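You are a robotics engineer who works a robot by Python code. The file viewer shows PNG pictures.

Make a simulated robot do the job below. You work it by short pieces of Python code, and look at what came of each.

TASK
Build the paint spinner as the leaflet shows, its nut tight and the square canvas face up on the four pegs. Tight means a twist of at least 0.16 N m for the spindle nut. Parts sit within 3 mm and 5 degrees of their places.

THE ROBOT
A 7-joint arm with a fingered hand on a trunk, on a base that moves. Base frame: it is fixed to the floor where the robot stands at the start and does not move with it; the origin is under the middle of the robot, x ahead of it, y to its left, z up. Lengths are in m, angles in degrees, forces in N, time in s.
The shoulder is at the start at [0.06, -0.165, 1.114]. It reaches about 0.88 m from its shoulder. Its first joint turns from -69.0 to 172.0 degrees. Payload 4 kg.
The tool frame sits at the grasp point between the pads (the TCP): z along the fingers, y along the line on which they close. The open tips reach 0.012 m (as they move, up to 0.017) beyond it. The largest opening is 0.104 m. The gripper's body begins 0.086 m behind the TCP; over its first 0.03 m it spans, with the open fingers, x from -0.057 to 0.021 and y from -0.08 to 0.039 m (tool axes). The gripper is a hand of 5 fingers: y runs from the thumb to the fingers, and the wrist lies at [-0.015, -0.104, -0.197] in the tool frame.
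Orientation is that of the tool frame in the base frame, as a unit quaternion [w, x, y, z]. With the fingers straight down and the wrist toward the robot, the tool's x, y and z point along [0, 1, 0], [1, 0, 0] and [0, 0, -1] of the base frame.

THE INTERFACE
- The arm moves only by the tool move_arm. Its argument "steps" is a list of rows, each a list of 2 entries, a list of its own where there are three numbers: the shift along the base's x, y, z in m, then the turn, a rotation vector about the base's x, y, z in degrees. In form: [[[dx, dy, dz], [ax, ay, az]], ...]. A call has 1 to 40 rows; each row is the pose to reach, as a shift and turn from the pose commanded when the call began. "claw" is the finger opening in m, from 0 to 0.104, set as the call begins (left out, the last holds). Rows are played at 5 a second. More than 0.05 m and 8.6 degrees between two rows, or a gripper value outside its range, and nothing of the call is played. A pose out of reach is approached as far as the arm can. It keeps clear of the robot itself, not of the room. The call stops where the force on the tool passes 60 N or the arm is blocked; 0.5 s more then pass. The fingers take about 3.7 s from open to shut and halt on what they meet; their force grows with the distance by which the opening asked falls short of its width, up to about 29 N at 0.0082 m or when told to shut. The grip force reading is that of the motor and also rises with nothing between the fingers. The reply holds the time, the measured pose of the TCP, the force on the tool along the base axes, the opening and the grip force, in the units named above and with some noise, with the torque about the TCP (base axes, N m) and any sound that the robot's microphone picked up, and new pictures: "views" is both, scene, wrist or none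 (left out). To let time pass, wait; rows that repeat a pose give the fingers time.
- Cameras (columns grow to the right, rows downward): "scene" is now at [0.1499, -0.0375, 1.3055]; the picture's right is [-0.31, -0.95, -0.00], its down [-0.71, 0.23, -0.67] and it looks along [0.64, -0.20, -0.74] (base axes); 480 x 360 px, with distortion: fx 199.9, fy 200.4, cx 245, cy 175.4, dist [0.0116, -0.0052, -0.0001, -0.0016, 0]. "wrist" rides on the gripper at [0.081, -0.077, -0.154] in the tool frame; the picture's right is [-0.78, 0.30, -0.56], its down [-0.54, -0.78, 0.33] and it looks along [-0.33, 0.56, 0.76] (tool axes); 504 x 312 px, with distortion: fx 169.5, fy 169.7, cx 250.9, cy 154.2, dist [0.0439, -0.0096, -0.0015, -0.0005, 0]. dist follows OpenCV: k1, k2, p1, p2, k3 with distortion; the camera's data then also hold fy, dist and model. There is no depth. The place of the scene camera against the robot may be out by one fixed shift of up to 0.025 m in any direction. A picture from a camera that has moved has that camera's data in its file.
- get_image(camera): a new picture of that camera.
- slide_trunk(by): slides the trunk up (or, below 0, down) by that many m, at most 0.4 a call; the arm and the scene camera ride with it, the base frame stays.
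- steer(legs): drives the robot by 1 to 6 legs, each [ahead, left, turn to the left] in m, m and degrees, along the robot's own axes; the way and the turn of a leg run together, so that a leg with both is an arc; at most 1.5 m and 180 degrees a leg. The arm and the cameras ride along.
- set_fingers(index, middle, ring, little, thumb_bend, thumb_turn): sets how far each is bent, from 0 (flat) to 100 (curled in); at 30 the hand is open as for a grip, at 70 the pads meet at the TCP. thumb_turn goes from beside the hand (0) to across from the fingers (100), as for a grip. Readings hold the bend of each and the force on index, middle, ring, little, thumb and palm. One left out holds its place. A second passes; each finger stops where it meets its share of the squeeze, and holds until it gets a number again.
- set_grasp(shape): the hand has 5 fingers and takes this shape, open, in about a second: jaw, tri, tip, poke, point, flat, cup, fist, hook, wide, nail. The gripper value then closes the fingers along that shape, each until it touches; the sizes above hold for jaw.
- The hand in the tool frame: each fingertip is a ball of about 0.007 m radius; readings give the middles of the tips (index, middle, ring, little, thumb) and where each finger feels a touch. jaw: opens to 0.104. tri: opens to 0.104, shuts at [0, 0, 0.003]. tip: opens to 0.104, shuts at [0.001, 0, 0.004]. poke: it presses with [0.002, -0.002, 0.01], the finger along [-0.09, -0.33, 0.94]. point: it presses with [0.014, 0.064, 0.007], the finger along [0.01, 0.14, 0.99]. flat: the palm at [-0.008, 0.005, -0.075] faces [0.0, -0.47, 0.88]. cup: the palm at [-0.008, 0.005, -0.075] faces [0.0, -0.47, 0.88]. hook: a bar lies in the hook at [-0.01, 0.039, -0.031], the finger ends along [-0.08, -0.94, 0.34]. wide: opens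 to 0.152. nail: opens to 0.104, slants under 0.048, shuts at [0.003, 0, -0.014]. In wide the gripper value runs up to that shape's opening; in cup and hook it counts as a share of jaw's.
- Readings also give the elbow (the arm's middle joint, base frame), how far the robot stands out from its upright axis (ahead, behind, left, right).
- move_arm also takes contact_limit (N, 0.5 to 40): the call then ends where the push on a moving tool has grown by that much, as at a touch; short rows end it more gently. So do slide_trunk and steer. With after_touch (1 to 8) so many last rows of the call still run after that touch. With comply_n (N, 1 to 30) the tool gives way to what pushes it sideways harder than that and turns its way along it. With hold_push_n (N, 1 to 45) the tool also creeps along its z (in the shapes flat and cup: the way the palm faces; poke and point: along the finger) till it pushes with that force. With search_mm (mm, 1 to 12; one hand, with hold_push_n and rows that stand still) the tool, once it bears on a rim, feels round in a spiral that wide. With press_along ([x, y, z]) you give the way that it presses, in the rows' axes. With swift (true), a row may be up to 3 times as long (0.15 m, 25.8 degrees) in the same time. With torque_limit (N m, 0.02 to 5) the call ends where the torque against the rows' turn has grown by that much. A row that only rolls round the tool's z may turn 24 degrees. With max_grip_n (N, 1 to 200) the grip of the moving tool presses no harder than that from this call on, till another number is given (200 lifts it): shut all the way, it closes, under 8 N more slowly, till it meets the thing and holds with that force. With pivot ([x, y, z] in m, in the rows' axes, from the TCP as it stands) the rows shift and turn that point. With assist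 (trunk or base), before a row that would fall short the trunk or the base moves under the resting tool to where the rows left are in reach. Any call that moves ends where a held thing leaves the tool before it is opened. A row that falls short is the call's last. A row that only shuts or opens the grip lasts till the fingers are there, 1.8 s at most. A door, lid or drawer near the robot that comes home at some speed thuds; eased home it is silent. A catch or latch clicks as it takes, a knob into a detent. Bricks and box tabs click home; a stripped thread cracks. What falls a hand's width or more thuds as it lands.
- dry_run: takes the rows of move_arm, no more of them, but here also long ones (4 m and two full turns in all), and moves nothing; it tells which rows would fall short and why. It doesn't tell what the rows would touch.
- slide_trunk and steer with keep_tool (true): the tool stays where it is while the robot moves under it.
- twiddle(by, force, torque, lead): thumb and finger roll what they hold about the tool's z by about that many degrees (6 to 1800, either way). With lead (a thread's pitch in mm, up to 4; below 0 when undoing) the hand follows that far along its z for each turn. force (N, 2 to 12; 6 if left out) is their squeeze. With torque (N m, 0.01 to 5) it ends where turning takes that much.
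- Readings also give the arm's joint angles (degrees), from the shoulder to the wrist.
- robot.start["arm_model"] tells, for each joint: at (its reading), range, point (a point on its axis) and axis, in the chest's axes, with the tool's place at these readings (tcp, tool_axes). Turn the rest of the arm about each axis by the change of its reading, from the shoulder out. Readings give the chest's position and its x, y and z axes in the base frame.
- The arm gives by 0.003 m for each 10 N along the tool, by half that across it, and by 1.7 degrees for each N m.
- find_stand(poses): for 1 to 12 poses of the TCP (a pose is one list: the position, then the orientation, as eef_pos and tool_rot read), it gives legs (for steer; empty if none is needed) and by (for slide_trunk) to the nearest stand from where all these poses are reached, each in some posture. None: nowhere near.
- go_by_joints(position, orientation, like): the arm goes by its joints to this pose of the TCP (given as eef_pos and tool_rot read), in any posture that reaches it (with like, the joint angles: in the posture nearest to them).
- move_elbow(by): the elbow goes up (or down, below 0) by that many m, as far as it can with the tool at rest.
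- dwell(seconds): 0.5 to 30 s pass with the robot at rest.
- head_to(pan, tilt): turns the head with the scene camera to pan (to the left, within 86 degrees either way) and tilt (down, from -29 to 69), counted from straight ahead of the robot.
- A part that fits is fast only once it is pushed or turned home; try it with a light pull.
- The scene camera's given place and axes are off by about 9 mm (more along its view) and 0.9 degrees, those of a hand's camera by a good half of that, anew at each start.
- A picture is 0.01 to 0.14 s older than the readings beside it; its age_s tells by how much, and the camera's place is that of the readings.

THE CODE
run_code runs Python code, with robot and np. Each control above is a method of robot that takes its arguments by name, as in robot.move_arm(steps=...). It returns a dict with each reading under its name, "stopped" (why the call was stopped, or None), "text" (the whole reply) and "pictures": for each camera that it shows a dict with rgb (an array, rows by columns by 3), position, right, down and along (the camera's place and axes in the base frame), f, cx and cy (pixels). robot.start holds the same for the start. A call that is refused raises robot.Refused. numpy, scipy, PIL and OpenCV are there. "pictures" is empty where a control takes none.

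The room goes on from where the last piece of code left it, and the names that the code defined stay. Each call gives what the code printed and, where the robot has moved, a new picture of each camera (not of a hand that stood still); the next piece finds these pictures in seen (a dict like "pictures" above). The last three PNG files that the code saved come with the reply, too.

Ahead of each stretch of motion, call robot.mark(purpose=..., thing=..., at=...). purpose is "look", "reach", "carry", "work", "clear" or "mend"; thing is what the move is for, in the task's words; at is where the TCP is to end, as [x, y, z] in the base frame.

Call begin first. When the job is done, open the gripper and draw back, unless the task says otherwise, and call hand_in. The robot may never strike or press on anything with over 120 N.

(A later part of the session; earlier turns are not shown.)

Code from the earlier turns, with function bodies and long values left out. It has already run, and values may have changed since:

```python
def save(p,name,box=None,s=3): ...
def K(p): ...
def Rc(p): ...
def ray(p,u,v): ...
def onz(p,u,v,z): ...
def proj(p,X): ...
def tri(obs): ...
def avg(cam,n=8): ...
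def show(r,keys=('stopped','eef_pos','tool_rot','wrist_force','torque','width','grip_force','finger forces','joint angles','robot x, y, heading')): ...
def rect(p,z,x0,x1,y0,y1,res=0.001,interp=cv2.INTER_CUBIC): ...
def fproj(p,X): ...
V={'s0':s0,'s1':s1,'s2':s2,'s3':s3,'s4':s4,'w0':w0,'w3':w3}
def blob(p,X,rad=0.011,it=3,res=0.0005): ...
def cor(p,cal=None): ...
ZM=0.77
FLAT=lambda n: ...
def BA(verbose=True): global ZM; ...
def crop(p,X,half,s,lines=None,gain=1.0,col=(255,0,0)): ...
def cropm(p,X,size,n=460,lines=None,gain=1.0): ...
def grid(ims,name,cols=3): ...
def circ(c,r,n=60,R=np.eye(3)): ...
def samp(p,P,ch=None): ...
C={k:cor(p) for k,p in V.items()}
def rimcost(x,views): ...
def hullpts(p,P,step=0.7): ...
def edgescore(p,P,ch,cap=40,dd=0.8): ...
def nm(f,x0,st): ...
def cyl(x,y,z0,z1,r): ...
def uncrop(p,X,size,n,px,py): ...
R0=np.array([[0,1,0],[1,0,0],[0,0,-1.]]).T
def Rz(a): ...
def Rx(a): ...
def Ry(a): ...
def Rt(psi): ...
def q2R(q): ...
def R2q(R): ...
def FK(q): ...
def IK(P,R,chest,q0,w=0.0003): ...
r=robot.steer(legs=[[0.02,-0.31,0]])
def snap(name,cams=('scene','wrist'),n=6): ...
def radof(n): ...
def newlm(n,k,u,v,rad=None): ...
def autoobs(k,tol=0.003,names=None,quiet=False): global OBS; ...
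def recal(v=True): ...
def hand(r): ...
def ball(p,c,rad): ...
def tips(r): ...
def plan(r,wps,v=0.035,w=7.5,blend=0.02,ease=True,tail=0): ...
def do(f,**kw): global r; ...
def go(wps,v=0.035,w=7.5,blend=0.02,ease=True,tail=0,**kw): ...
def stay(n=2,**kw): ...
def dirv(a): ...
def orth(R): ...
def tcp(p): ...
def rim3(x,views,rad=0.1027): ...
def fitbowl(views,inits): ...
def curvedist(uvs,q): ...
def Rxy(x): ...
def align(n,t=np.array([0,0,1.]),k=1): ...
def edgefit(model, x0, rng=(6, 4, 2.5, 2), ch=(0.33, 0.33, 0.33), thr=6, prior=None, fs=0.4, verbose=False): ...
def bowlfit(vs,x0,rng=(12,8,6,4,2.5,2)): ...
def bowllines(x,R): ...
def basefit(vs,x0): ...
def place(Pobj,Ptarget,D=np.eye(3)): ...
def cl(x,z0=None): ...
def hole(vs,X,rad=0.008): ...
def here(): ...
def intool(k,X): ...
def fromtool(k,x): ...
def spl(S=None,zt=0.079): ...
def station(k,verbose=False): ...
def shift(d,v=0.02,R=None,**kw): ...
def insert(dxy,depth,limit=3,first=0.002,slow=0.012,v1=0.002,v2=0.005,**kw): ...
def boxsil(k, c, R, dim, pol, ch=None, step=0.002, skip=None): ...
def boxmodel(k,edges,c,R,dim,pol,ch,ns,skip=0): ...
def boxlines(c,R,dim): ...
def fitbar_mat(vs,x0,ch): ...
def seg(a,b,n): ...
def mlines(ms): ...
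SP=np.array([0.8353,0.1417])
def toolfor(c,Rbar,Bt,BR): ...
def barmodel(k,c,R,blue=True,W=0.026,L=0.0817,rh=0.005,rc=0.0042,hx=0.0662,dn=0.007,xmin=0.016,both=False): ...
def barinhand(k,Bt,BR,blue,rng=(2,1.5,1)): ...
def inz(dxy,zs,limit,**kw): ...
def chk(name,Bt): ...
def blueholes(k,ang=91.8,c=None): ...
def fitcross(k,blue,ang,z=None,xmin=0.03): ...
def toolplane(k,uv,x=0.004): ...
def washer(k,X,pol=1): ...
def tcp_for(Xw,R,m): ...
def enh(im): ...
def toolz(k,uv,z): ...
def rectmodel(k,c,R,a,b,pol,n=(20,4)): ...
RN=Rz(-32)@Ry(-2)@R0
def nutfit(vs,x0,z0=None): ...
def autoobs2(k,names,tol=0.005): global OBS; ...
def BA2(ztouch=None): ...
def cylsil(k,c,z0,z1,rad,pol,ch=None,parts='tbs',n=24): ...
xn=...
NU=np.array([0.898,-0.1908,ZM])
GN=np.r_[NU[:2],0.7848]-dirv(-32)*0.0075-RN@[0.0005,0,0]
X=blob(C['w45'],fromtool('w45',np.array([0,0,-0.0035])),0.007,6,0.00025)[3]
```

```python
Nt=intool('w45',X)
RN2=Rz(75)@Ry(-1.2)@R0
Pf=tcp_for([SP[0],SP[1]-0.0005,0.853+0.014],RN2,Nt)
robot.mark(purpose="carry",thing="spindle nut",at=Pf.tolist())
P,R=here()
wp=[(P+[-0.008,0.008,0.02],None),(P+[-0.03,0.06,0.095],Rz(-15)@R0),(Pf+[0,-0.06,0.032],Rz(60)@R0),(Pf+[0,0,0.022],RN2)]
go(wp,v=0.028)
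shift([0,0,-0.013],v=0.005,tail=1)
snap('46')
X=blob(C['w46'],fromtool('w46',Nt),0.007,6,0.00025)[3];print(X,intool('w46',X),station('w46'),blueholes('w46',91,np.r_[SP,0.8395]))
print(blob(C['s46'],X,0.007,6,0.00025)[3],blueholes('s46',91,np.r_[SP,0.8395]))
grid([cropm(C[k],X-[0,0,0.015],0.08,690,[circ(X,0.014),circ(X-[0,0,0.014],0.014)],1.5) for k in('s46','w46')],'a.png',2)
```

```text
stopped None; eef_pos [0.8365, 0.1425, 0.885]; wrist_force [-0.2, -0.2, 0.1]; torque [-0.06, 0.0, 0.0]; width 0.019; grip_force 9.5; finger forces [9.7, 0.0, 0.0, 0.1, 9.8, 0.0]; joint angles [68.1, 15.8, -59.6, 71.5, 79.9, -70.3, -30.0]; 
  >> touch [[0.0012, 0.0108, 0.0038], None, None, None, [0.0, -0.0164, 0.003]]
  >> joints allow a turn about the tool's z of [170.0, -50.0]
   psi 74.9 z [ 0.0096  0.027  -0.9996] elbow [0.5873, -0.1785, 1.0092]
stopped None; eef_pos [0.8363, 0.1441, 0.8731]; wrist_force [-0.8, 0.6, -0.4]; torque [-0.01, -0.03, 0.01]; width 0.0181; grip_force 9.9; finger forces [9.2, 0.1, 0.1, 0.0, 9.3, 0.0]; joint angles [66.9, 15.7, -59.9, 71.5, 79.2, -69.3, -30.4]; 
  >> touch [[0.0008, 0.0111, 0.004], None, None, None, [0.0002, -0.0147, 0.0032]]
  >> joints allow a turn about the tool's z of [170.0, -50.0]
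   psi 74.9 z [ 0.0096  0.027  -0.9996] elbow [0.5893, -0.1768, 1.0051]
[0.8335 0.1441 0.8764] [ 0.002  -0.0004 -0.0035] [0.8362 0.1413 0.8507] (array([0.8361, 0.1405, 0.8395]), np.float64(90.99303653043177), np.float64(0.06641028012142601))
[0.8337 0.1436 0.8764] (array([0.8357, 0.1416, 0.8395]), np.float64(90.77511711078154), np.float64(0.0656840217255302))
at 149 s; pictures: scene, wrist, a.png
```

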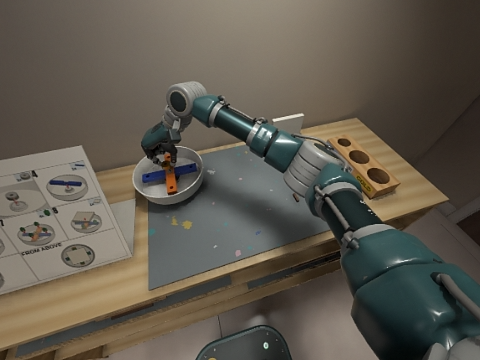

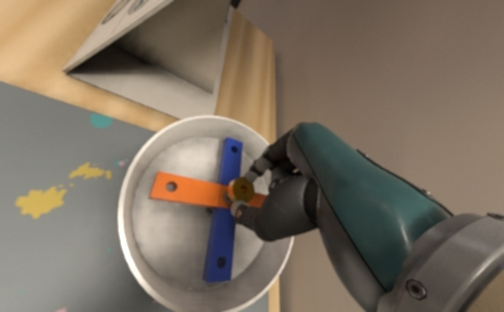

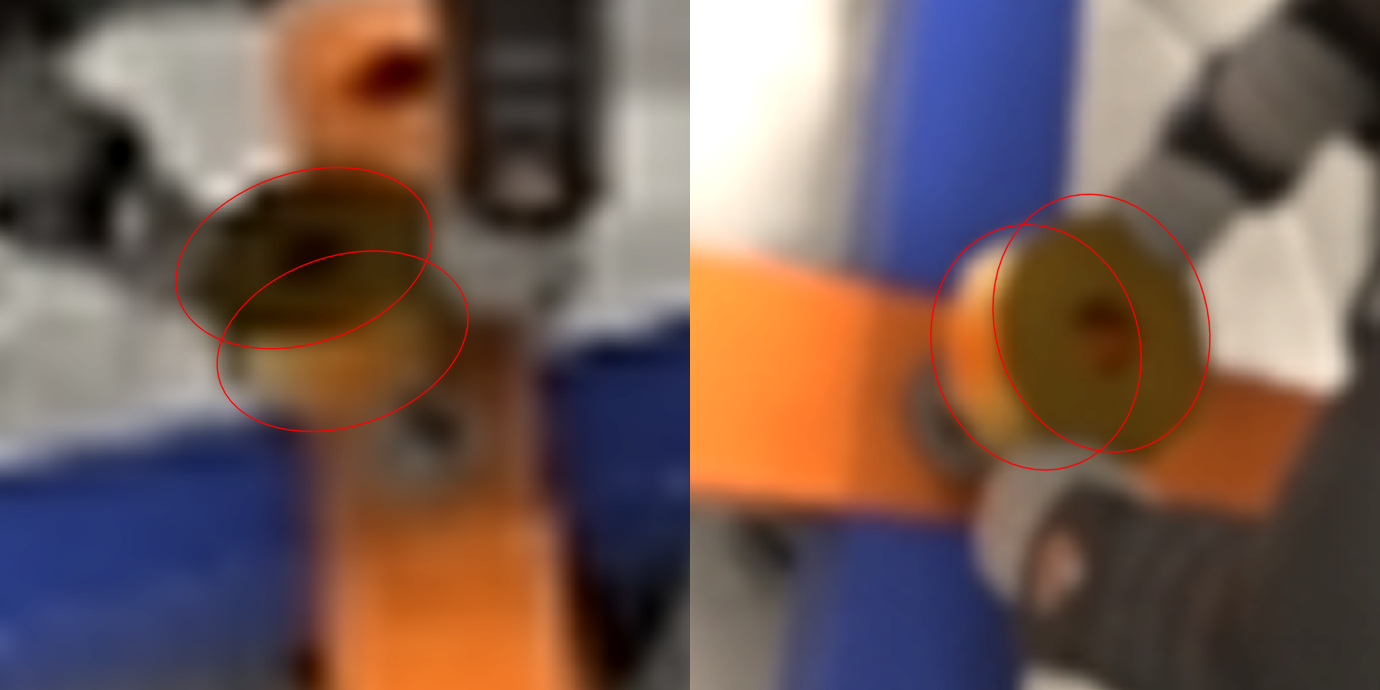

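```python
Nt=np.array([0.0011,-0.0021,-0.0036])
do(robot.move_arm,steps=[[[0.0019,-0.0016,-z],[0,0,0]] for z in (0.002,0.005,0.007,0.007)])
rel=chk('47',Nt);bh=blueholes('w47',91,np.r_[SP,0.8395]);print(bh)
d=-(rel[:2]+(fromtool('w47',Nt)-bh[0])[:2])/2;print(d)
if np.linalg.norm(d)<0.002:
    inz(d*0.8,np.arange(0.001,0.0121,0.001),2.5)
    rel=chk('48',Nt);X=fromtool('w48',Nt)
    grid([cropm(C[k],X-[0,0,0.01],0.08,690,[circ(X,0.013)],1.5) for k in('s48','w48')],'a.png',2)
```

```text
stopped None; eef_pos [0.8382, 0.1409, 0.8654]; wrist_force [0.6, 0.5, 0.1]; torque [0.01, 0.02, 0.0]; width 0.0181; grip_force 10.6; finger forces [9.2, 0.0, 0.1, 0.0, 9.3, 0.0]; joint angles [66.3, 15.7, -59.9, 70.8, 79.2, -68.8, -31.4]; 
  >> touch [[0.0011, 0.0111, 0.0042], None, None, None, [0.0001, -0.0147, 0.0035]]
  >> joints allow a turn about the tool's z of [170.0, -50.0]
   psi 74.9 z [ 0.0096  0.027  -0.9996] elbow [0.5853, -0.1756, 1.0061]
obj [0.8361 0.1379 0.8694] bowl [0.8362 0.1398 0.851 ] rel [-0.0001 -0.0019  0.0184]
(array([0.8368, 0.1391, 0.8395]), np.float64(91.38763853701019), np.float64(0.06632938536071595))
[0.0004 0.0015]
stopped stopped in row 12: the force on the tool changed by as much as was asked; the commanded pose now lies on the row's line, as far along as the tool got; eef_pos [0.8386, 0.1424, 0.8579]; wrist_force [0.5, 1.1, 0.0]; torque [0.01, -0.02, 0.0]; width 0.0173; grip_force 9.9; finger forces [9.8, 0.0, 0.0, 0.1, 9.2, 0.0]; joint angles [65.6, 15.4, -60.0, 70.2, 78.8, -68.2, -32.0]; 
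  >> touch [[0.0004, 0.0117, 0.0046], None, None, None, [-0.0011, -0.0151, 0.0032]]
  >> joints allow a turn about the tool's z of [170.0, -50.0]
  >> stopped in row 12 the force on the tool changed by as much as was asked; the commanded pose now lies on the row's line, as far along as the tool got
   psi 74.9 z [ 0.0096  0.027  -0.9996] elbow [0.5829, -0.1763, 0.9973]
obj [0.8364 0.1408 0.8617] bowl [0.8361 0.1411 0.8516] rel [ 0.0003 -0.0003  0.0101]
at 153 s; pictures: scene, wrist, a.png
```

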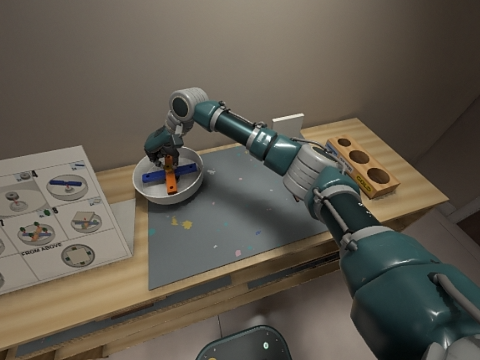

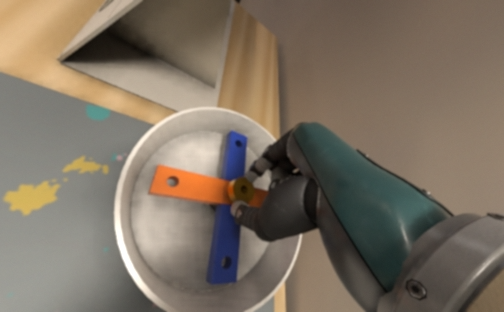

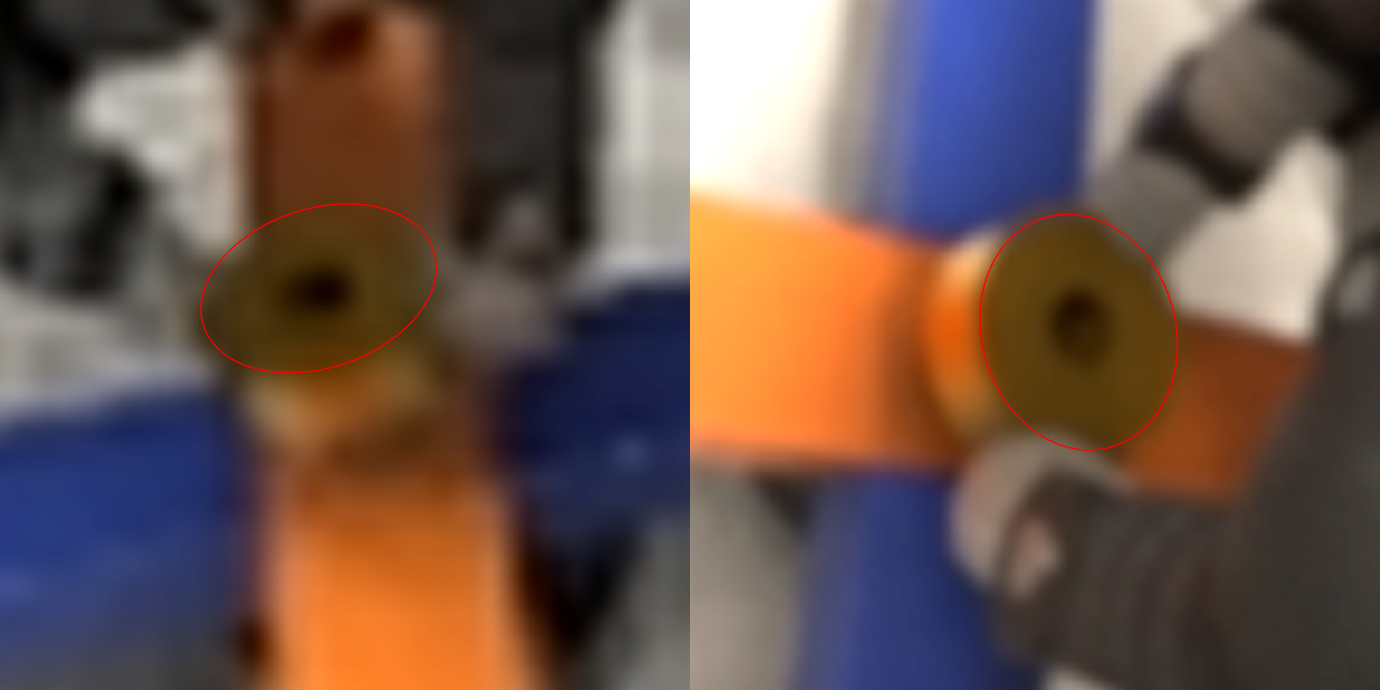

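```python
robot.mark(purpose="work",thing="spindle nut",at=(hand(r)[0]-[0,0,0.007]).tolist())
stay(3,hold_push_n=2.5)
do(robot.twiddle,by=360,force=6,torque=0.1,lead=1.25);print(r['text'])
rel=chk('49',Nt);X=fromtool('w49',Nt)
print(hole(['w49','s49'],X),blueholes('s49',91,np.r_[SP,0.8395]))
grid([cropm(C[k],X-[0,0,0.01],0.08,690,[circ(X,0.013)],1.5) for k in('s49','w49')],'a.png',2)
```

```text
stopped None; eef_pos [0.8387, 0.1425, 0.8575]; wrist_force [0.2, -0.4, 2.3]; torque [0.0, -0.01, 0.0]; width 0.0173; grip_force 10.1; finger forces [9.2, 0.0, 0.0, 0.1, 10.3, 0.1]; joint angles [65.6, 15.3, -60.0, 69.9, 78.8, -68.1, -32.1]; 
  >> mean force [0.41, -0.41, 1.59]
  >> touch [[0.0007, 0.0114, 0.0038], None, None, None, [0.0005, -0.0148, 0.0034]]
  >> joints allow a turn about the tool's z of [170.0, -50.0]
   psi 74.9 z [ 0.0096  0.027  -0.9996] elbow [0.5825, -0.1761, 0.9973]
stopped None; eef_pos [0.8385, 0.1423, 0.8545]; wrist_force [0.7, -1.1, 0.7]; torque [0.04, -0.04, 0.0]; width 0.0291; grip_force 0.1; finger forces [0.0, 0.0, 0.0, 0.1, 0.1, 0.0]; joint angles [65.4, 15.4, -60.0, 70.1, 78.7, -68.0, -32.1]; 
  >> fingers rolled 359.0
  >> strokes 10
   psi 74.9 z [ 0.0096  0.027  -0.9996] elbow [0.5836, -0.1751, 0.998]
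time_s: 174.3
eef_pos: [0.8385, 0.1423, 0.8545]
tool_rot: [0.003, 0.131, 0.991, 0.014]
wrist_force: [0.7, -1.1, 0.7]
torque: [0.04, -0.04, 0.0]
width: 0.0291
grip_force: 0.1
shape: tip
bend: [60.0, 95.0, 97.0, 98.0, 59.0, 100.0]
finger forces: [0.0, 0.0, 0.0, 0.1, 0.1, 0.0]
fingertips: [[0.0068, 0.0201, 0.0042], [-0.0083, -0.0025, -0.0506], [-0.0247, -0.0069, -0.0592], [-0.0365, -0.0074, -0.0643], [-0.0057, -0.0231, 0.0025]]
joint angles: [65.4, 15.4, -60.0, 70.1, 78.7, -68.0, -32.1]
elbow: [0.5836, -0.1751, 0.998]
trunk travel left (down, up): [-0.621, 0.289]
robot x, y, heading: [0.2196, 0.0651, -0.4]
stands out: [0.684, 0.24, 0.24, 0.321]
chest position: [0.223, 0.0634, 1.1267]
chest axes: [[1.0, -0.0066, -0.0033], [0.0066, 1.0, 0.0014], [0.0033, -0.0014, 1.0]]
head pan, tilt: [-15.1, 49.9]
fingers rolled: 359.0
strokes: 10
obj [0.8358 0.1399 0.8574] bowl [0.8355 0.1405 0.8499] rel [ 0.0003 -0.0005  0.0075]
(array([0.835 , 0.1409, 0.8601]), [array([ 0.2, -0.4]), array([0.2, 0. ])]) (array([0.8355, 0.1414, 0.8395]), np.float64(90.75395338411725), np.float64(0.06545244712803562))
at 174 s; pictures: scene, wrist, a.png
```

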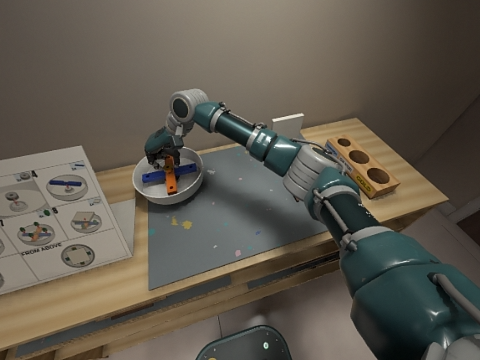

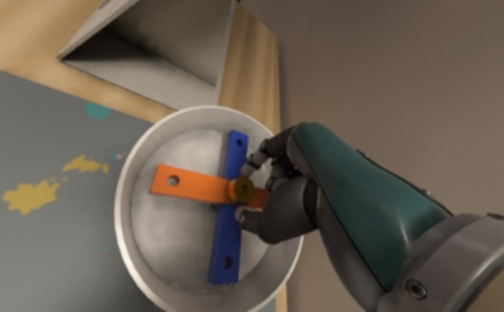

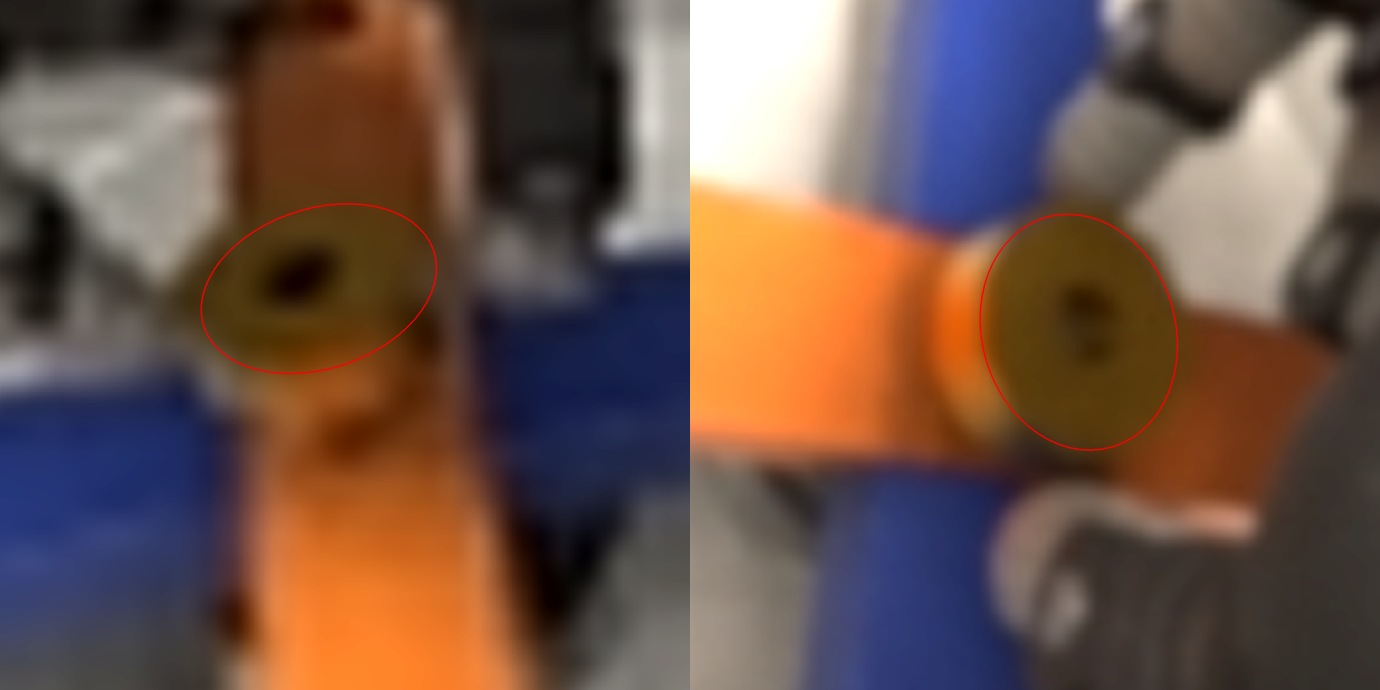

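```python
do(robot.twiddle,by=1080,force=6,torque=0.24,lead=1.25)
def nutz(name):
    rel=chk(name,Nt);X=fromtool('w'+name,Nt);k='w'+name
    b=station(k)
    x=edgefit(lambda x:[(k,circ([b[0],b[1],x[0]],x[1],60),np.array([[b[0],b[1],x[0]]]),0)],[X[2]+0.001,0.013],(3,2,1.5),thr=4,verbose=True)
    print('nut top over rim',x[0]-b[2],'r',x[1],'in tool',intool(k,np.r_[b[:2],x[0]]),blueholes('s'+name,91,np.r_[SP,0.8395]))
    grid([cropm(C[k],X-[0,0,0.01],0.08,690,[circ(np.r_[b[:2],x[0]],0.013)],1.5) for k in('s'+name,'w'+name)],'a.png',2)
nutz('50')
for k in('w48','w49'):
    b=station(k);x=edgefit(lambda x:[(k,circ([b[0],b[1],x[0]],x[1],60),np.array([[b[0],b[1],x[0]]]),0)],[0.86,0.013],(3,2,1.5),thr=4);print(k,x[0]-b[2])
```

```text
stopped the twist at the wrist rose to the torque asked for; eef_pos [0.8316, 0.1445, 0.8448]; wrist_force [-0.7, 0.1, -0.1]; torque [0.0, 0.02, 0.01]; width 0.0977; grip_force 0.1; finger forces [0.0, 0.0, 0.1, 0.0, 0.3, 0.1]; joint angles [53.7, 11.7, -45.5, 79.5, 54.6, -73.7, -12.7]; 
  >> mean force [-0.64, 0.73, 0.79]
  >> fingers rolled 1050.0
  >> strokes 28
   psi 57.5 z [-0.0009  0.0398 -0.9992] elbow [0.5535, -0.1564, 0.9398]
obj [0.8293 0.1431 0.8498] bowl [0.8408 0.1478 0.8512] rel [-0.0115 -0.0047 -0.0014]
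n 29 inl 20 med 0.37
nut top over rim -0.0037330491525799925 r 0.013204692614050119 in tool [-0.0061  0.008  -0.0011] (array([0.8298, 0.1374, 0.8395]), np.float64(89.07433296106251), np.float64(0.07249513515565732))
w48 0.01042896337446575
w49 0.0088270107605114
at 295 s; pictures: scene, wrist, a.png
```

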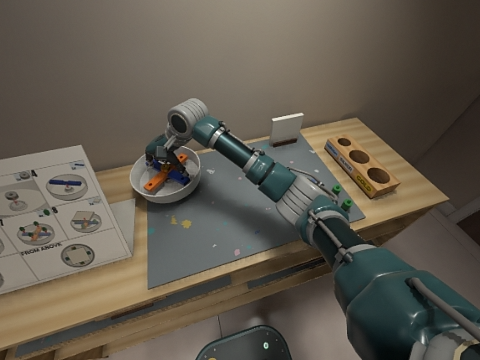

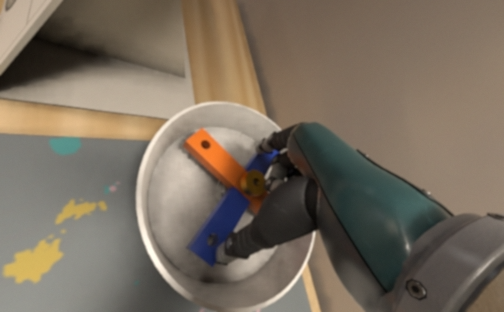

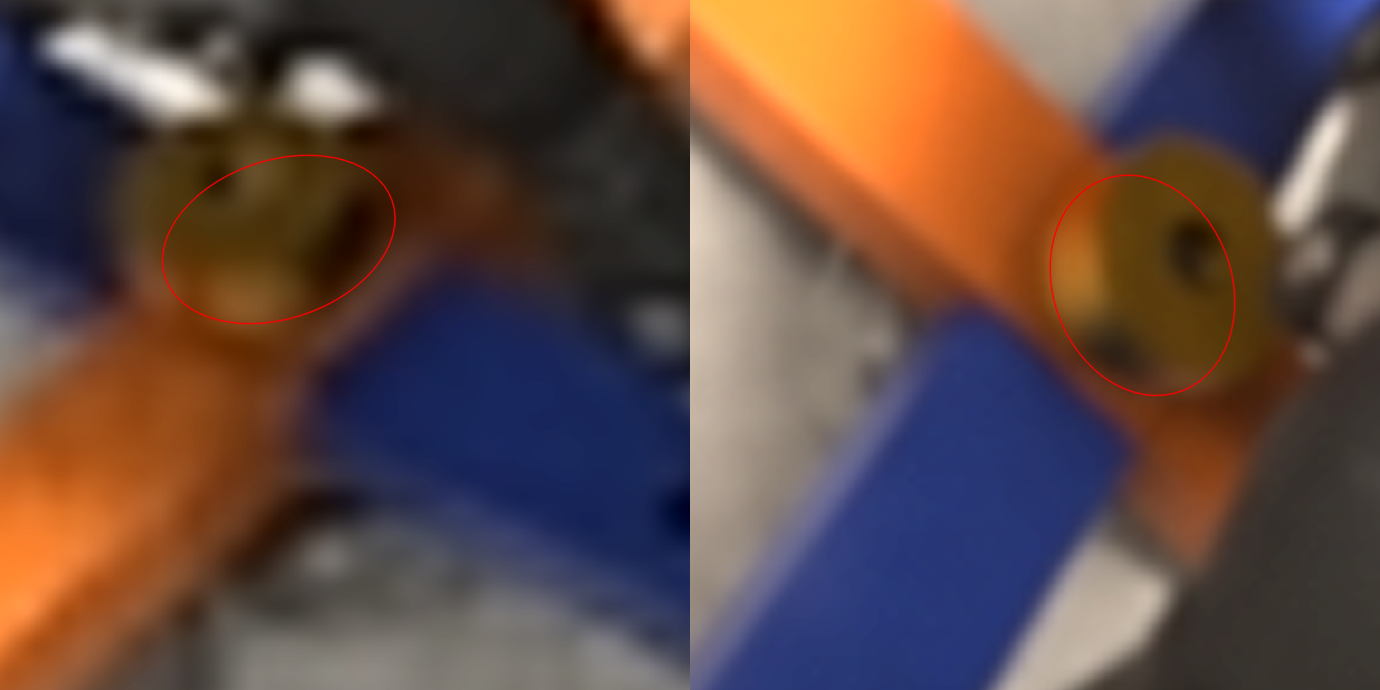

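```python
print(r['text'])
b=station('w50',True);print(b,station('s50',True))
SP=b[:2].copy()
k='w50'
for uv in ((205.5,144.5),(213,240)):
    X=blob(C[k],onz(C[k],*uv,0.8395),0.009,5,0.00025)[3];d=X[:2]-b[:2];print(X,np.linalg.norm(d),np.degrees(np.arctan2(d[1],d[0])))
X=fromtool('w50',Nt)
uv=uncrop(C[k],X-[0,0,0.01],0.08,690,1196,252);uv2=uncrop(C['s50'],X-[0,0,0.01],0.08,690,240,186);print(tri([(C[k],*uv),(C['s50'],*uv2)]))
for z in(0.852,0.854,0.856): print(onz(C[k],*uv,z))
grid([cropm(C[k],[SP[0],SP[1],0.84],0.26,690,None,1.3) for k in('s50','w50')],'a.png',2)
```

```text
time_s: 290.9
eef_pos: [0.8316, 0.1445, 0.8448]
tool_rot: [-0.006, 0.28, 0.96, 0.019]
wrist_force: [-0.7, 0.1, -0.1]
mean force: [-0.64, 0.73, 0.79]
torque: [0.0, 0.02, 0.01]
width: 0.0977
grip_force: 0.1
shape: tip
bend: [31.0, 93.0, 95.0, 96.0, 29.0, 97.0]
finger forces: [0.0, 0.0, 0.1, 0.0, 0.3, 0.1]
fingertips: [[0.0004, 0.0585, 0.002], [-0.0093, -0.0038, -0.0468], [-0.0252, -0.0072, -0.0546], [-0.038, -0.0076, -0.0626], [0.0004, -0.0592, 0.0014]]
joint angles: [53.7, 11.7, -45.5, 79.5, 54.6, -73.7, -12.7]
elbow: [0.5535, -0.1564, 0.9398]
trunk travel left (down, up): [-0.62, 0.29]
robot x, y, heading: [0.2196, 0.0651, -0.4]
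stands out: [0.677, 0.24, 0.24, 0.299]
chest position: [0.2219, 0.0638, 1.1248]
chest axes: [[1.0, -0.0063, -0.003], [0.0063, 1.0, 0.0013], [0.003, -0.0014, 1.0]]
head pan, tilt: [-15.1, 49.9]
fingers rolled: 1050.0
strokes: 28
stopped: the twist at the wrist rose to the torque asked for
n 79 inl 79 med 0.13
n 106 inl 95 med 0.12
[0.8408 0.1478 0.8512] [0.8402 0.1489 0.8506]
[0.7969 0.1975 0.8395] 0.0662993601920764 131.54689785911322
[0.7941 0.103  0.8395] 0.0647976949800973 -136.17207352700737
(array([0.8444, 0.15  , 0.8535]), [array([-0.1, -0.2]), array([ 0.1, -0. ])])
[0.8456 0.15   0.852 ]
[0.8441 0.1496 0.854 ]
[0.8425 0.1492 0.856 ]
at 295 s; pictures: a.png
```

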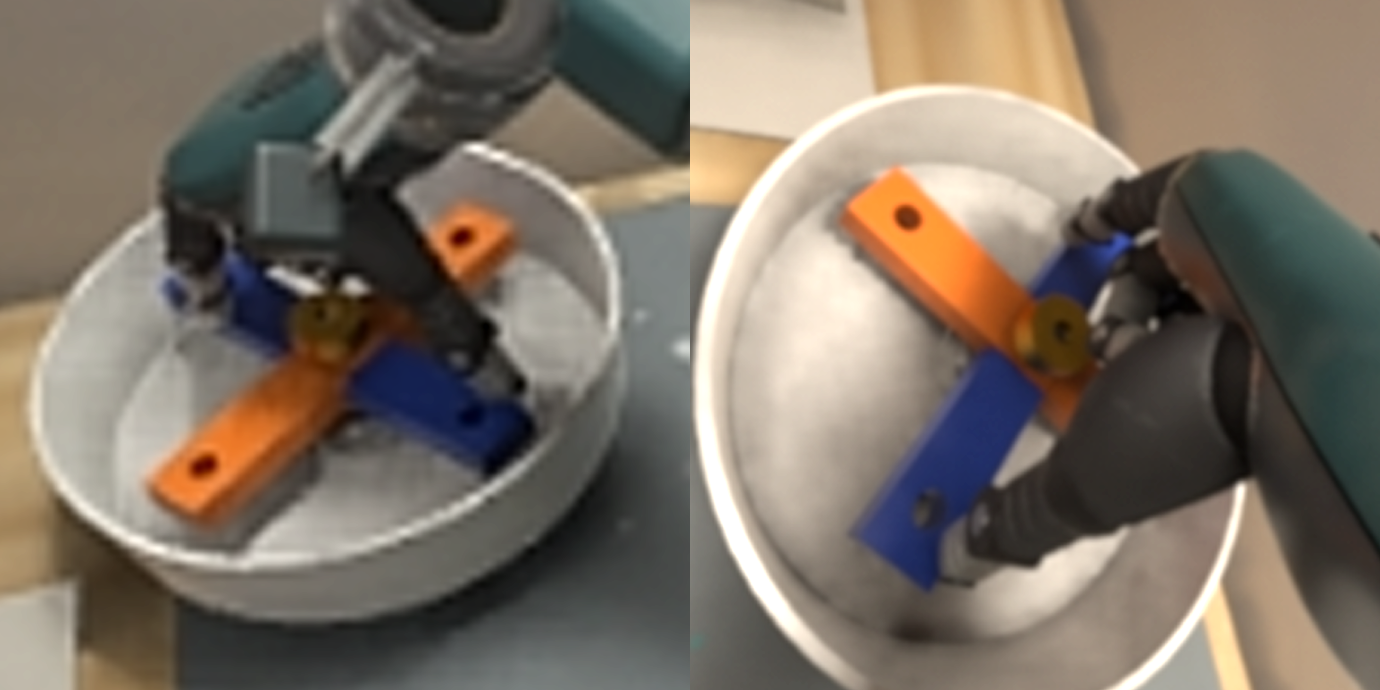

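```python
robot.mark(purpose="mend",thing="spindle nut",at=[SP[0],SP[1],0.856])
P,R=here()
go([(P+[0,0,0.014],None),([SP[0],SP[1],0.874],Rt(90))],v=0.008,w=7,blend=0.004)
do(robot.set_grasp,shape='tri')
snap('51',n=12)
k='w51';b=station(k,True);print(b)
for a in (131.5,41.5): print(blueholes(k,a,np.r_[b[:2],0.8395]),blueholes('s51',a,np.r_[b[:2],0.8395]))
def stack(b,zt=0.8565): return [circ(np.r_[b[:2],zt],0.013),circ(np.r_[b[:2],zt-0.011],0.013),circ(np.r_[b[:2],0.841],0.008)]
grid([cropm(C[k],[SP[0],SP[1],0.85],0.07,460,L,1.3) for L in (None,stack(b)) for k in('s51','w51')],'a.png',2)
```

```text
stopped None; eef_pos [0.8402, 0.1477, 0.8738]; wrist_force [0.9, 0.3, -0.2]; torque [0.0, 0.01, -0.03]; width 0.0977; grip_force 0.1; finger forces [0.1, 0.0, 0.1, 0.0, 0.0, 0.0]; joint angles [64.3, 5.7, -44.8, 59.1, 73.9, -84.7, -51.9]; 
  >> joints allow a turn about the tool's z of [140.0, -30.0]
   psi 90.0 z [ 0.002  0.002 -1.   ] elbow [0.5925, -0.1232, 0.9912]
stopped None; eef_pos [0.8407, 0.1482, 0.8741]; wrist_force [-0.1, -0.4, 0.9]; torque [0.03, 0.01, -0.02]; width 0.0997; grip_force 0.0; finger forces [0.1, 0.1, 0.0, 0.1, 0.1, 0.1]; joint angles [64.3, 5.6, -44.8, 59.0, 73.8, -84.7, -51.8]; 
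   psi 89.9 z [ 0.002  0.002 -1.   ] elbow [0.5916, -0.1209, 0.9888]
n 90 inl 87 med 0.12
[0.8405 0.1493 0.8504]
(array([0.8438, 0.1504, 0.8395]), np.float64(134.5953293839102), np.float64(0.06800082608994033)) (array([0.8393, 0.146 , 0.8395]), np.float64(128.9700816522611), np.float64(0.06717668694963105))
(array([0.8416, 0.1498, 0.8395]), np.float64(43.52369843203296), np.float64(0.06608321373957367)) (array([0.8419, 0.1501, 0.8395]), np.float64(42.823613128904675), np.float64(0.06616180198243876))
at 299 s; pictures: scene, wrist, a.png
```

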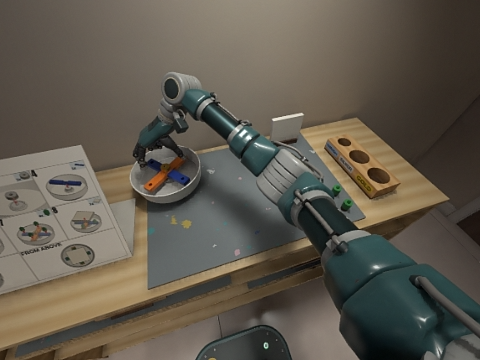

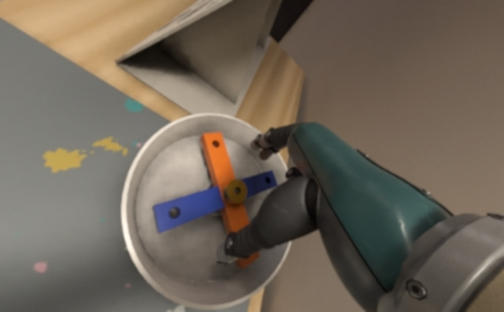

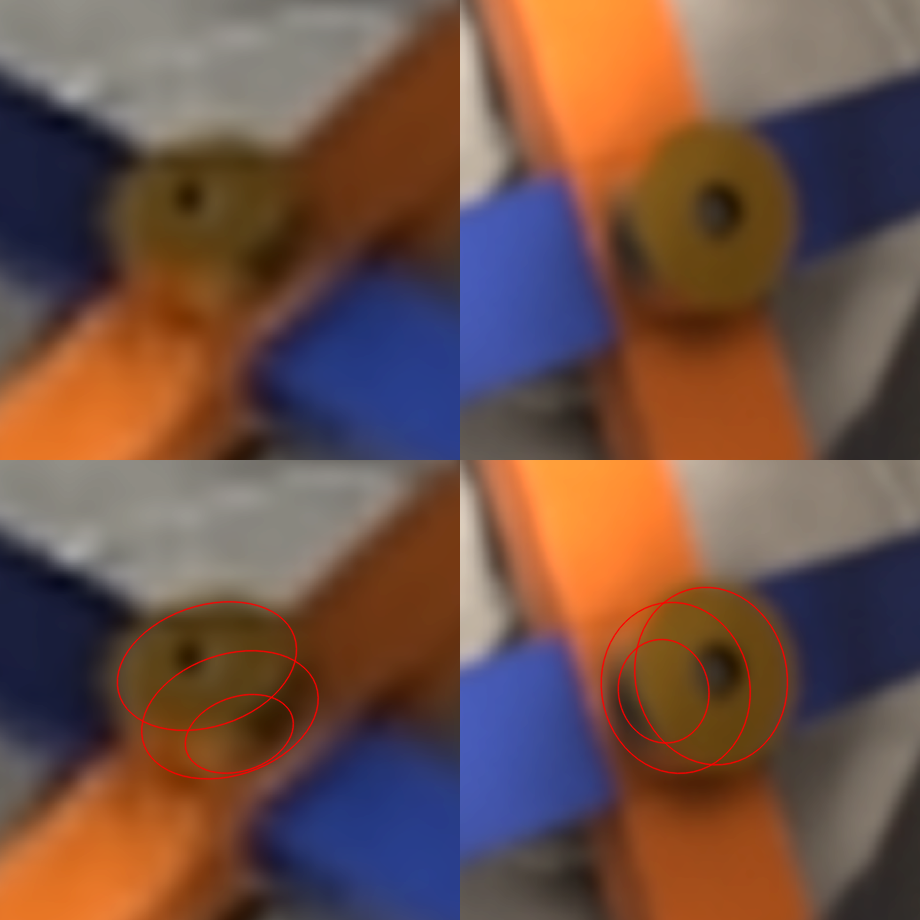

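```python
P,R=tcp(V['w51']);print(P)
T=np.array([0.8413,0.1497,0.8535])-R@[-0.0005,-0.0003,0]
d=T-P
do(robot.move_arm,steps=[[(d*s).tolist(),[0,0,0]] for s in (0.1,0.3,0.5,0.7,0.85,0.95,1,1,1,1,1)],claw=0.036)
snap('52');print(tcp(V['w52'])[0],station('w52'),blueholes('w52',43,np.r_[SP,0.8395]))
print(intool('w52',np.r_[blueholes('w52',43,np.r_[SP,0.8395])[0][:2],0.85]))
```

```text
[0.8396 0.1482 0.8739]
stopped None; eef_pos [0.8427, 0.1513, 0.8539]; wrist_force [-0.6, 0.1, -0.1]; torque [0.03, 0.03, 0.01]; width 0.0372; grip_force 0.1; finger forces [0.0, 0.0, 0.1, 0.0, 0.0, 0.0]; joint angles [63.1, 4.9, -45.2, 57.0, 73.2, -82.9, -53.7]; 
  >> mean force [-0.09, -0.18, -0.35]
  >> joints allow a turn about the tool's z of [160.0, -30.0]
   psi 89.9 z [ 0.002  0.002 -1.   ] elbow [0.5855, -0.1163, 0.9838]
[0.8418 0.1508 0.8543] [0.8406 0.1489 0.8511] (array([0.8414, 0.1494, 0.8395]), np.float64(43.660243801386386), np.float64(0.06577735350869528))
[ 0.0004 -0.0014  0.0043]
at 302 s; pictures: scene, wrist
```

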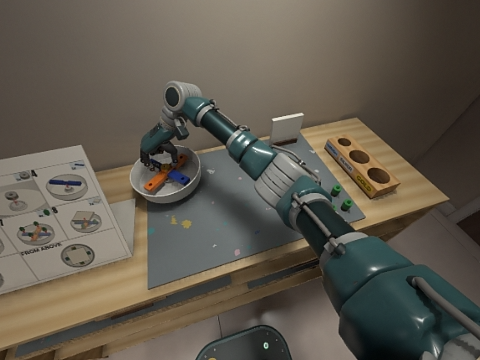

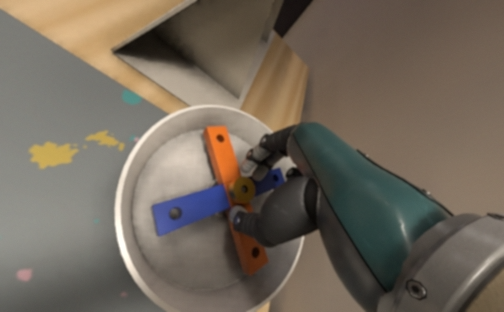

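```python
robot.mark(purpose="work",thing="spindle nut",at=r['eef_pos'])
do(robot.move_arm,steps=[[[-0.0003,-0.0006,0],[0,0,0]]]*5,claw=0.0,max_grip_n=24)
t0=r['torque']
do(robot.move_arm,steps=[[[0,0,-0.00125*a/360],[0,0,-float(a)]] for a in np.arange(2,31,2)],torque_limit=0.22)
snap('53');b=station('w53');print(b,blueholes('w53',43,np.r_[SP,0.8395]),blueholes('s53',43,np.r_[SP,0.8395]))
grid([cropm(C[k],[SP[0],SP[1],0.84],0.22,690,None,1.3) for k in('s53','w53')],'a.png',2)
```

```text
stopped None; eef_pos [0.8429, 0.1504, 0.8512]; wrist_force [1.3, 0.5, 0.2]; torque [0.0, -0.02, -0.1]; width 0.0192; grip_force 24.0; finger forces [11.3, 15.4, 0.0, 0.0, 21.8, 0.1]; joint angles [62.9, 5.1, -45.1, 57.3, 73.1, -82.8, -53.6]; 
  >> mean force [0.87, 0.64, -0.17]
  >> touch [[0.0072, 0.0126, 0.0044], [-0.0057, 0.0112, 0.0034], None, None, [-0.0001, -0.0124, 0.0031]]
  >> joints allow a turn about the tool's z of [160.0, -30.0]
   psi 89.8 z [ 0.     0.006 -1.   ] elbow [0.5863, -0.1175, 0.9814]
stopped stopped in row 15: the torque grew by the amount asked; the commanded pose is now the measured one; eef_pos [0.8465, 0.1464, 0.8517]; wrist_force [4.2, -3.3, 0.6]; torque [0.03, 0.01, 0.16]; width 0.0167; grip_force 24.5; finger forces [15.5, 7.2, 0.0, 0.1, 20.0, 0.1]; joint angles [57.0, 9.5, -45.5, 73.6, 56.9, -75.1, -18.7]; 
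  >> touch [[0.0074, 0.0149, 0.0036], [-0.0054, 0.0063, 0.0032], None, None, [0.0027, -0.0108, 0.0023]]
  >> joints allow a turn about the tool's z of [130.0, -60.0]
  >> stopped in row 15 the torque grew by the amount asked; the commanded pose is now the measured one
   psi 61.1 z [-0.0004  0.0063 -1.    ] elbow [0.5675, -0.1429, 0.9528]
[0.8414 0.1474 0.8509] (array([0.8353, 0.1516, 0.8395]), np.float64(49.5350902302714), np.float64(0.06397445502575576)) (array([0.8406, 0.1512, 0.8395]), np.float64(44.10766404123867), np.float64(0.06562996013460945))
at 310 s; pictures: scene, wrist, a.png
```

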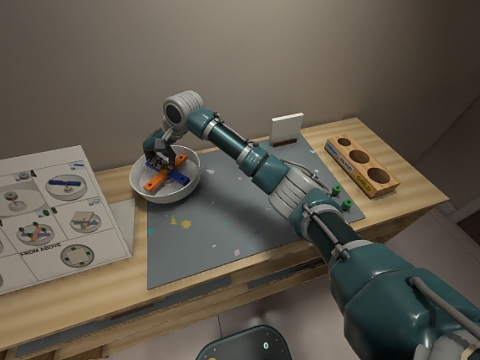

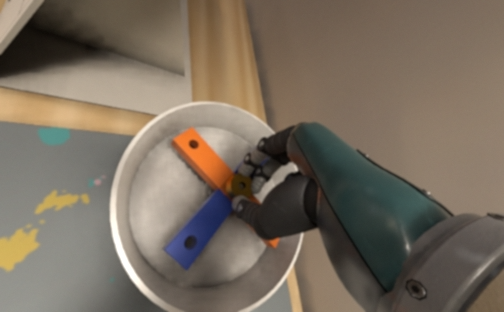

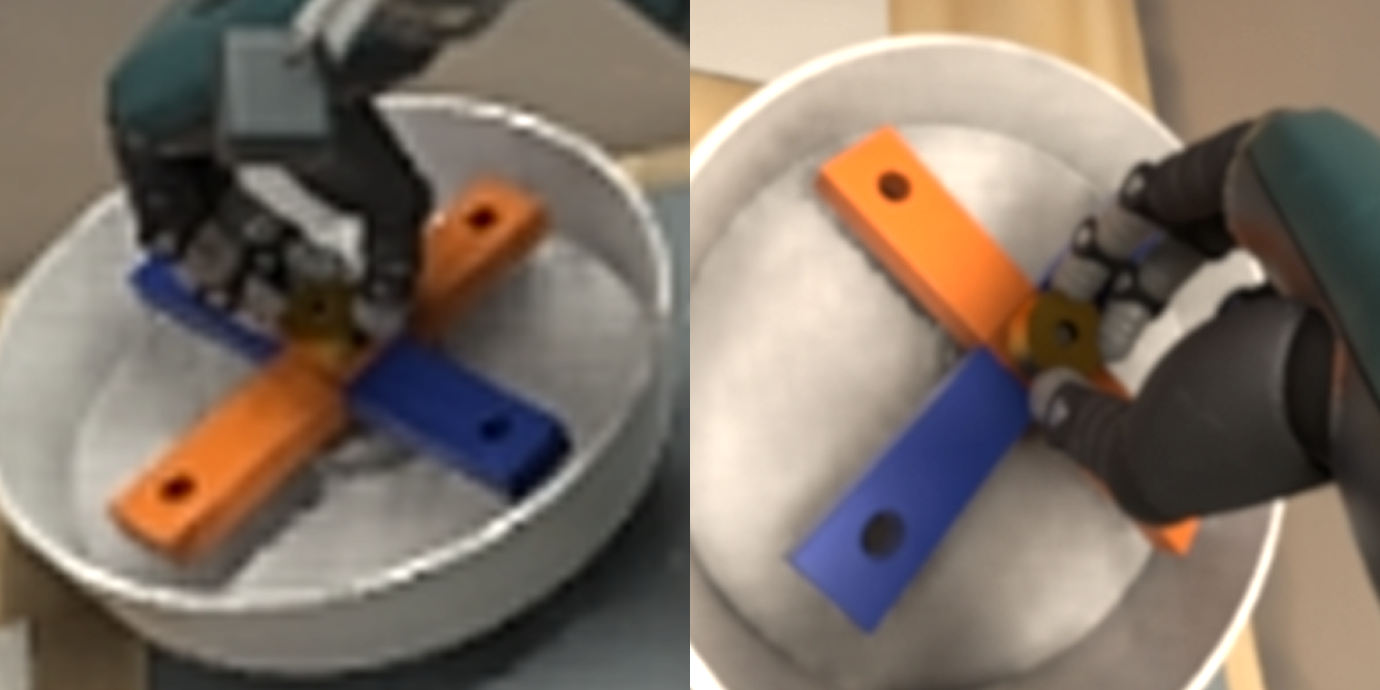

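```python
P,R=here()
do(robot.move_arm,steps=[[(R@[0.0001*a,0,0]).tolist(),[0,0,-float(a)]] for a in np.arange(1.5,15.1,1.5)],torque_limit=0.09,max_grip_n=200,pivot=(R@[0.005,0.002,0]).tolist())
print(r['fingertips'])
snap('54');b=station('w54');print(b,blueholes('s54',133,np.r_[SP,0.8395]),blueholes('s53',133,np.r_[SP,0.8395]))
grid([cropm(C[k],[SP[0],SP[1],0.84],0.22,690,None,1.3) for k in('s54','w54')],'a.png',2)
```

```text
stopped None; eef_pos [0.8474, 0.1415, 0.8528]; wrist_force [12.3, -11.5, 1.0]; torque [0.09, -0.11, -0.02]; width 0.0096; grip_force 28.9; finger forces [17.9, 0.0, 0.0, 0.1, 33.2, 0.0]; joint angles [54.7, 10.1, -46.4, 80.5, 44.5, -75.6, 0.7]; 
  >> touch [[0.0085, 0.0147, 0.0052], None, None, None, [-0.001, -0.0054, 0.0008]]
  >> joints allow a turn about the tool's z of [110.0, -70.0]
   psi 45.6 z [ 0.0074 -0.003  -1.    ] elbow [0.5614, -0.1486, 0.9446]
[[0.0087, 0.0193, 0.0053], [-0.0103, -0.0014, -0.0021], [-0.0248, -0.0048, -0.0658], [-0.0368, -0.005, -0.0701], [-0.0035, -0.0098, 0.0006]]
[0.8398 0.1485 0.8507] (array([0.8416, 0.1502, 0.8395]), np.float64(132.91438058820887), np.float64(0.0657305917425013)) (array([0.8417, 0.1501, 0.8395]), np.float64(132.88954548105178), np.float64(0.06573005697253179))
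at 312 s; pictures: scene, wrist, a.png
```

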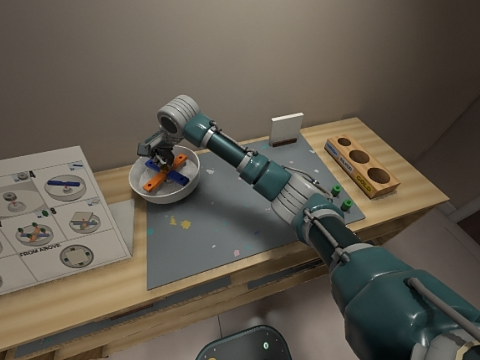

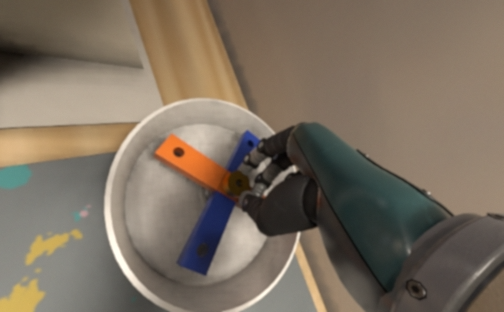

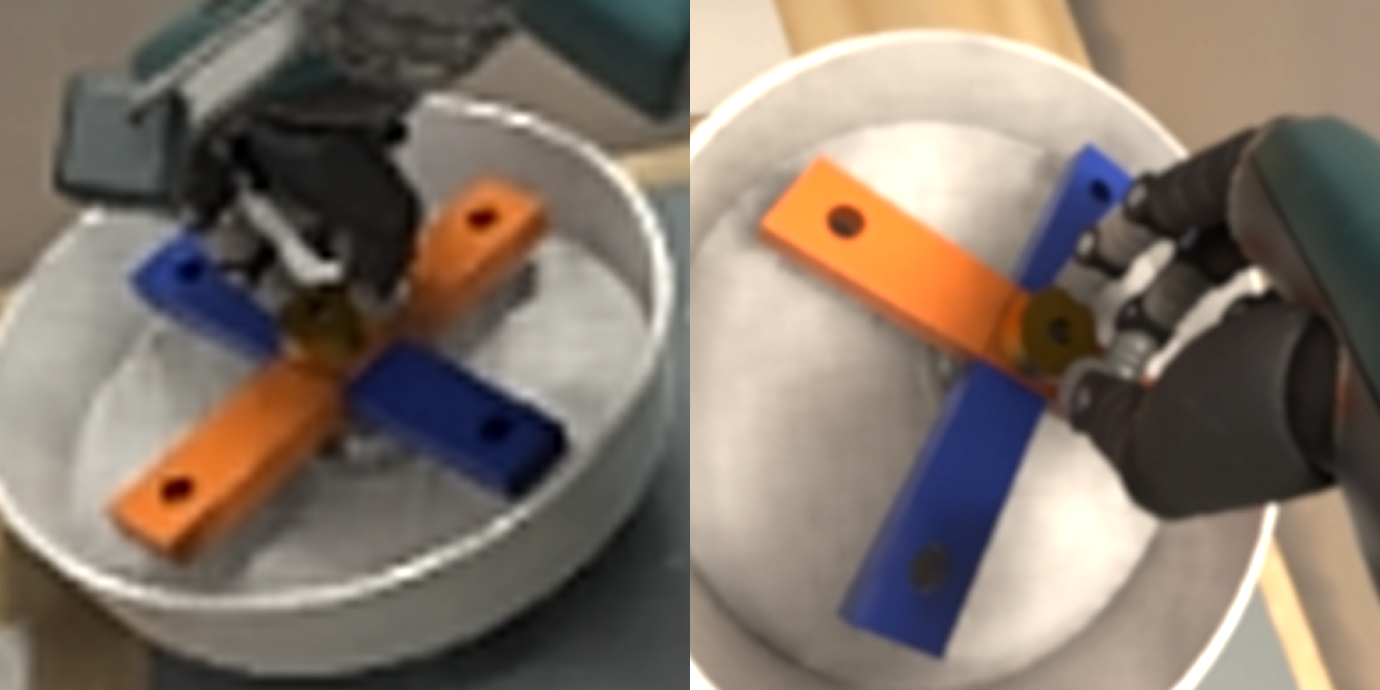

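```python
robot.mark(purpose="mend",thing="spindle nut",at=[0.8413,0.1497,0.8545])
stay(1,claw=0.04)
here()
go([([0.8425,0.148,0.868],Rt(65)),([0.8413,0.1497,0.869],Rt(85))],v=0.012,w=7,blend=0)
do(robot.set_grasp,shape='tip')
snap('55');P,R=tcp(V['w55'])
def crossc(k,a=43.3): 
    return blueholes(k,a,np.r_[SP,0.8395])
SP=np.array([0.8413,0.1495])
print(P,crossc('w55'),station('w55'))
T=np.r_[crossc('w55')[0][:2],0.8545]-R@[0.0005,-0.0012,0];d=T-P;print(d)
if np.linalg.norm(d[:2])<0.008:
    do(robot.move_arm,steps=[[(d*s).tolist(),[0,0,0]] for s in (0.1,0.3,0.5,0.7,0.85,0.95,1,1,1,1,1)],claw=0.034)
    snap('56');print(intool('w56',np.r_[crossc('w56')[0][:2],0.85]),r['fingertips'])
```

```text
stopped None; eef_pos [0.8473, 0.1388, 0.853]; wrist_force [-0.9, 0.2, -0.5]; torque [-0.01, -0.02, 0.0]; width 0.0393; grip_force 0.0; finger forces [0.0, 0.0, 0.0, 0.0, 0.0, 0.0]; joint angles [54.9, 10.3, -46.0, 79.3, 45.9, -75.3, -0.7]; 
  >> mean force [3.19, -1.4, -0.11]
  >> joints allow a turn about the tool's z of [130.0, -70.0]
   psi 46.1 z [ 0.0026  0.0011 -1.    ] elbow [0.5603, -0.1495, 0.9433]
stopped None; eef_pos [0.8364, 0.1573, 0.868]; wrist_force [-0.5, -0.3, -0.1]; torque [0.01, 0.01, 0.0]; width 0.0393; grip_force 0.0; finger forces [0.0, 0.0, 0.0, 0.0, 0.0, 0.0]; joint angles [62.3, 5.7, -44.6, 62.8, 70.5, -82.4, -45.0]; 
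  >> joints allow a turn about the tool's z of [140.0, -40.0]
   psi 84.6 z [-0.0039  0.0022 -1.    ] elbow [0.5881, -0.1215, 0.98]
stopped None; eef_pos [0.8366, 0.1568, 0.8688]; wrist_force [0.3, 0.8, -0.1]; torque [-0.02, -0.03, 0.01]; width 0.0978; grip_force 0.1; finger forces [0.1, 0.0, 0.0, 0.0, 0.0, 0.0]; joint angles [62.2, 5.7, -44.7, 62.9, 70.5, -82.4, -44.8]; 
   psi 84.5 z [-0.0038  0.0042 -1.    ] elbow [0.5881, -0.1215, 0.98]
[0.8354 0.1573 0.8691] (array([0.8441, 0.1534, 0.8395]), np.float64(45.032353875315735), np.float64(0.07103762013884851)) [0.8408 0.1485 0.8505]
[ 0.0093 -0.0028 -0.0146]
at 318 s; pictures: scene, wrist
```

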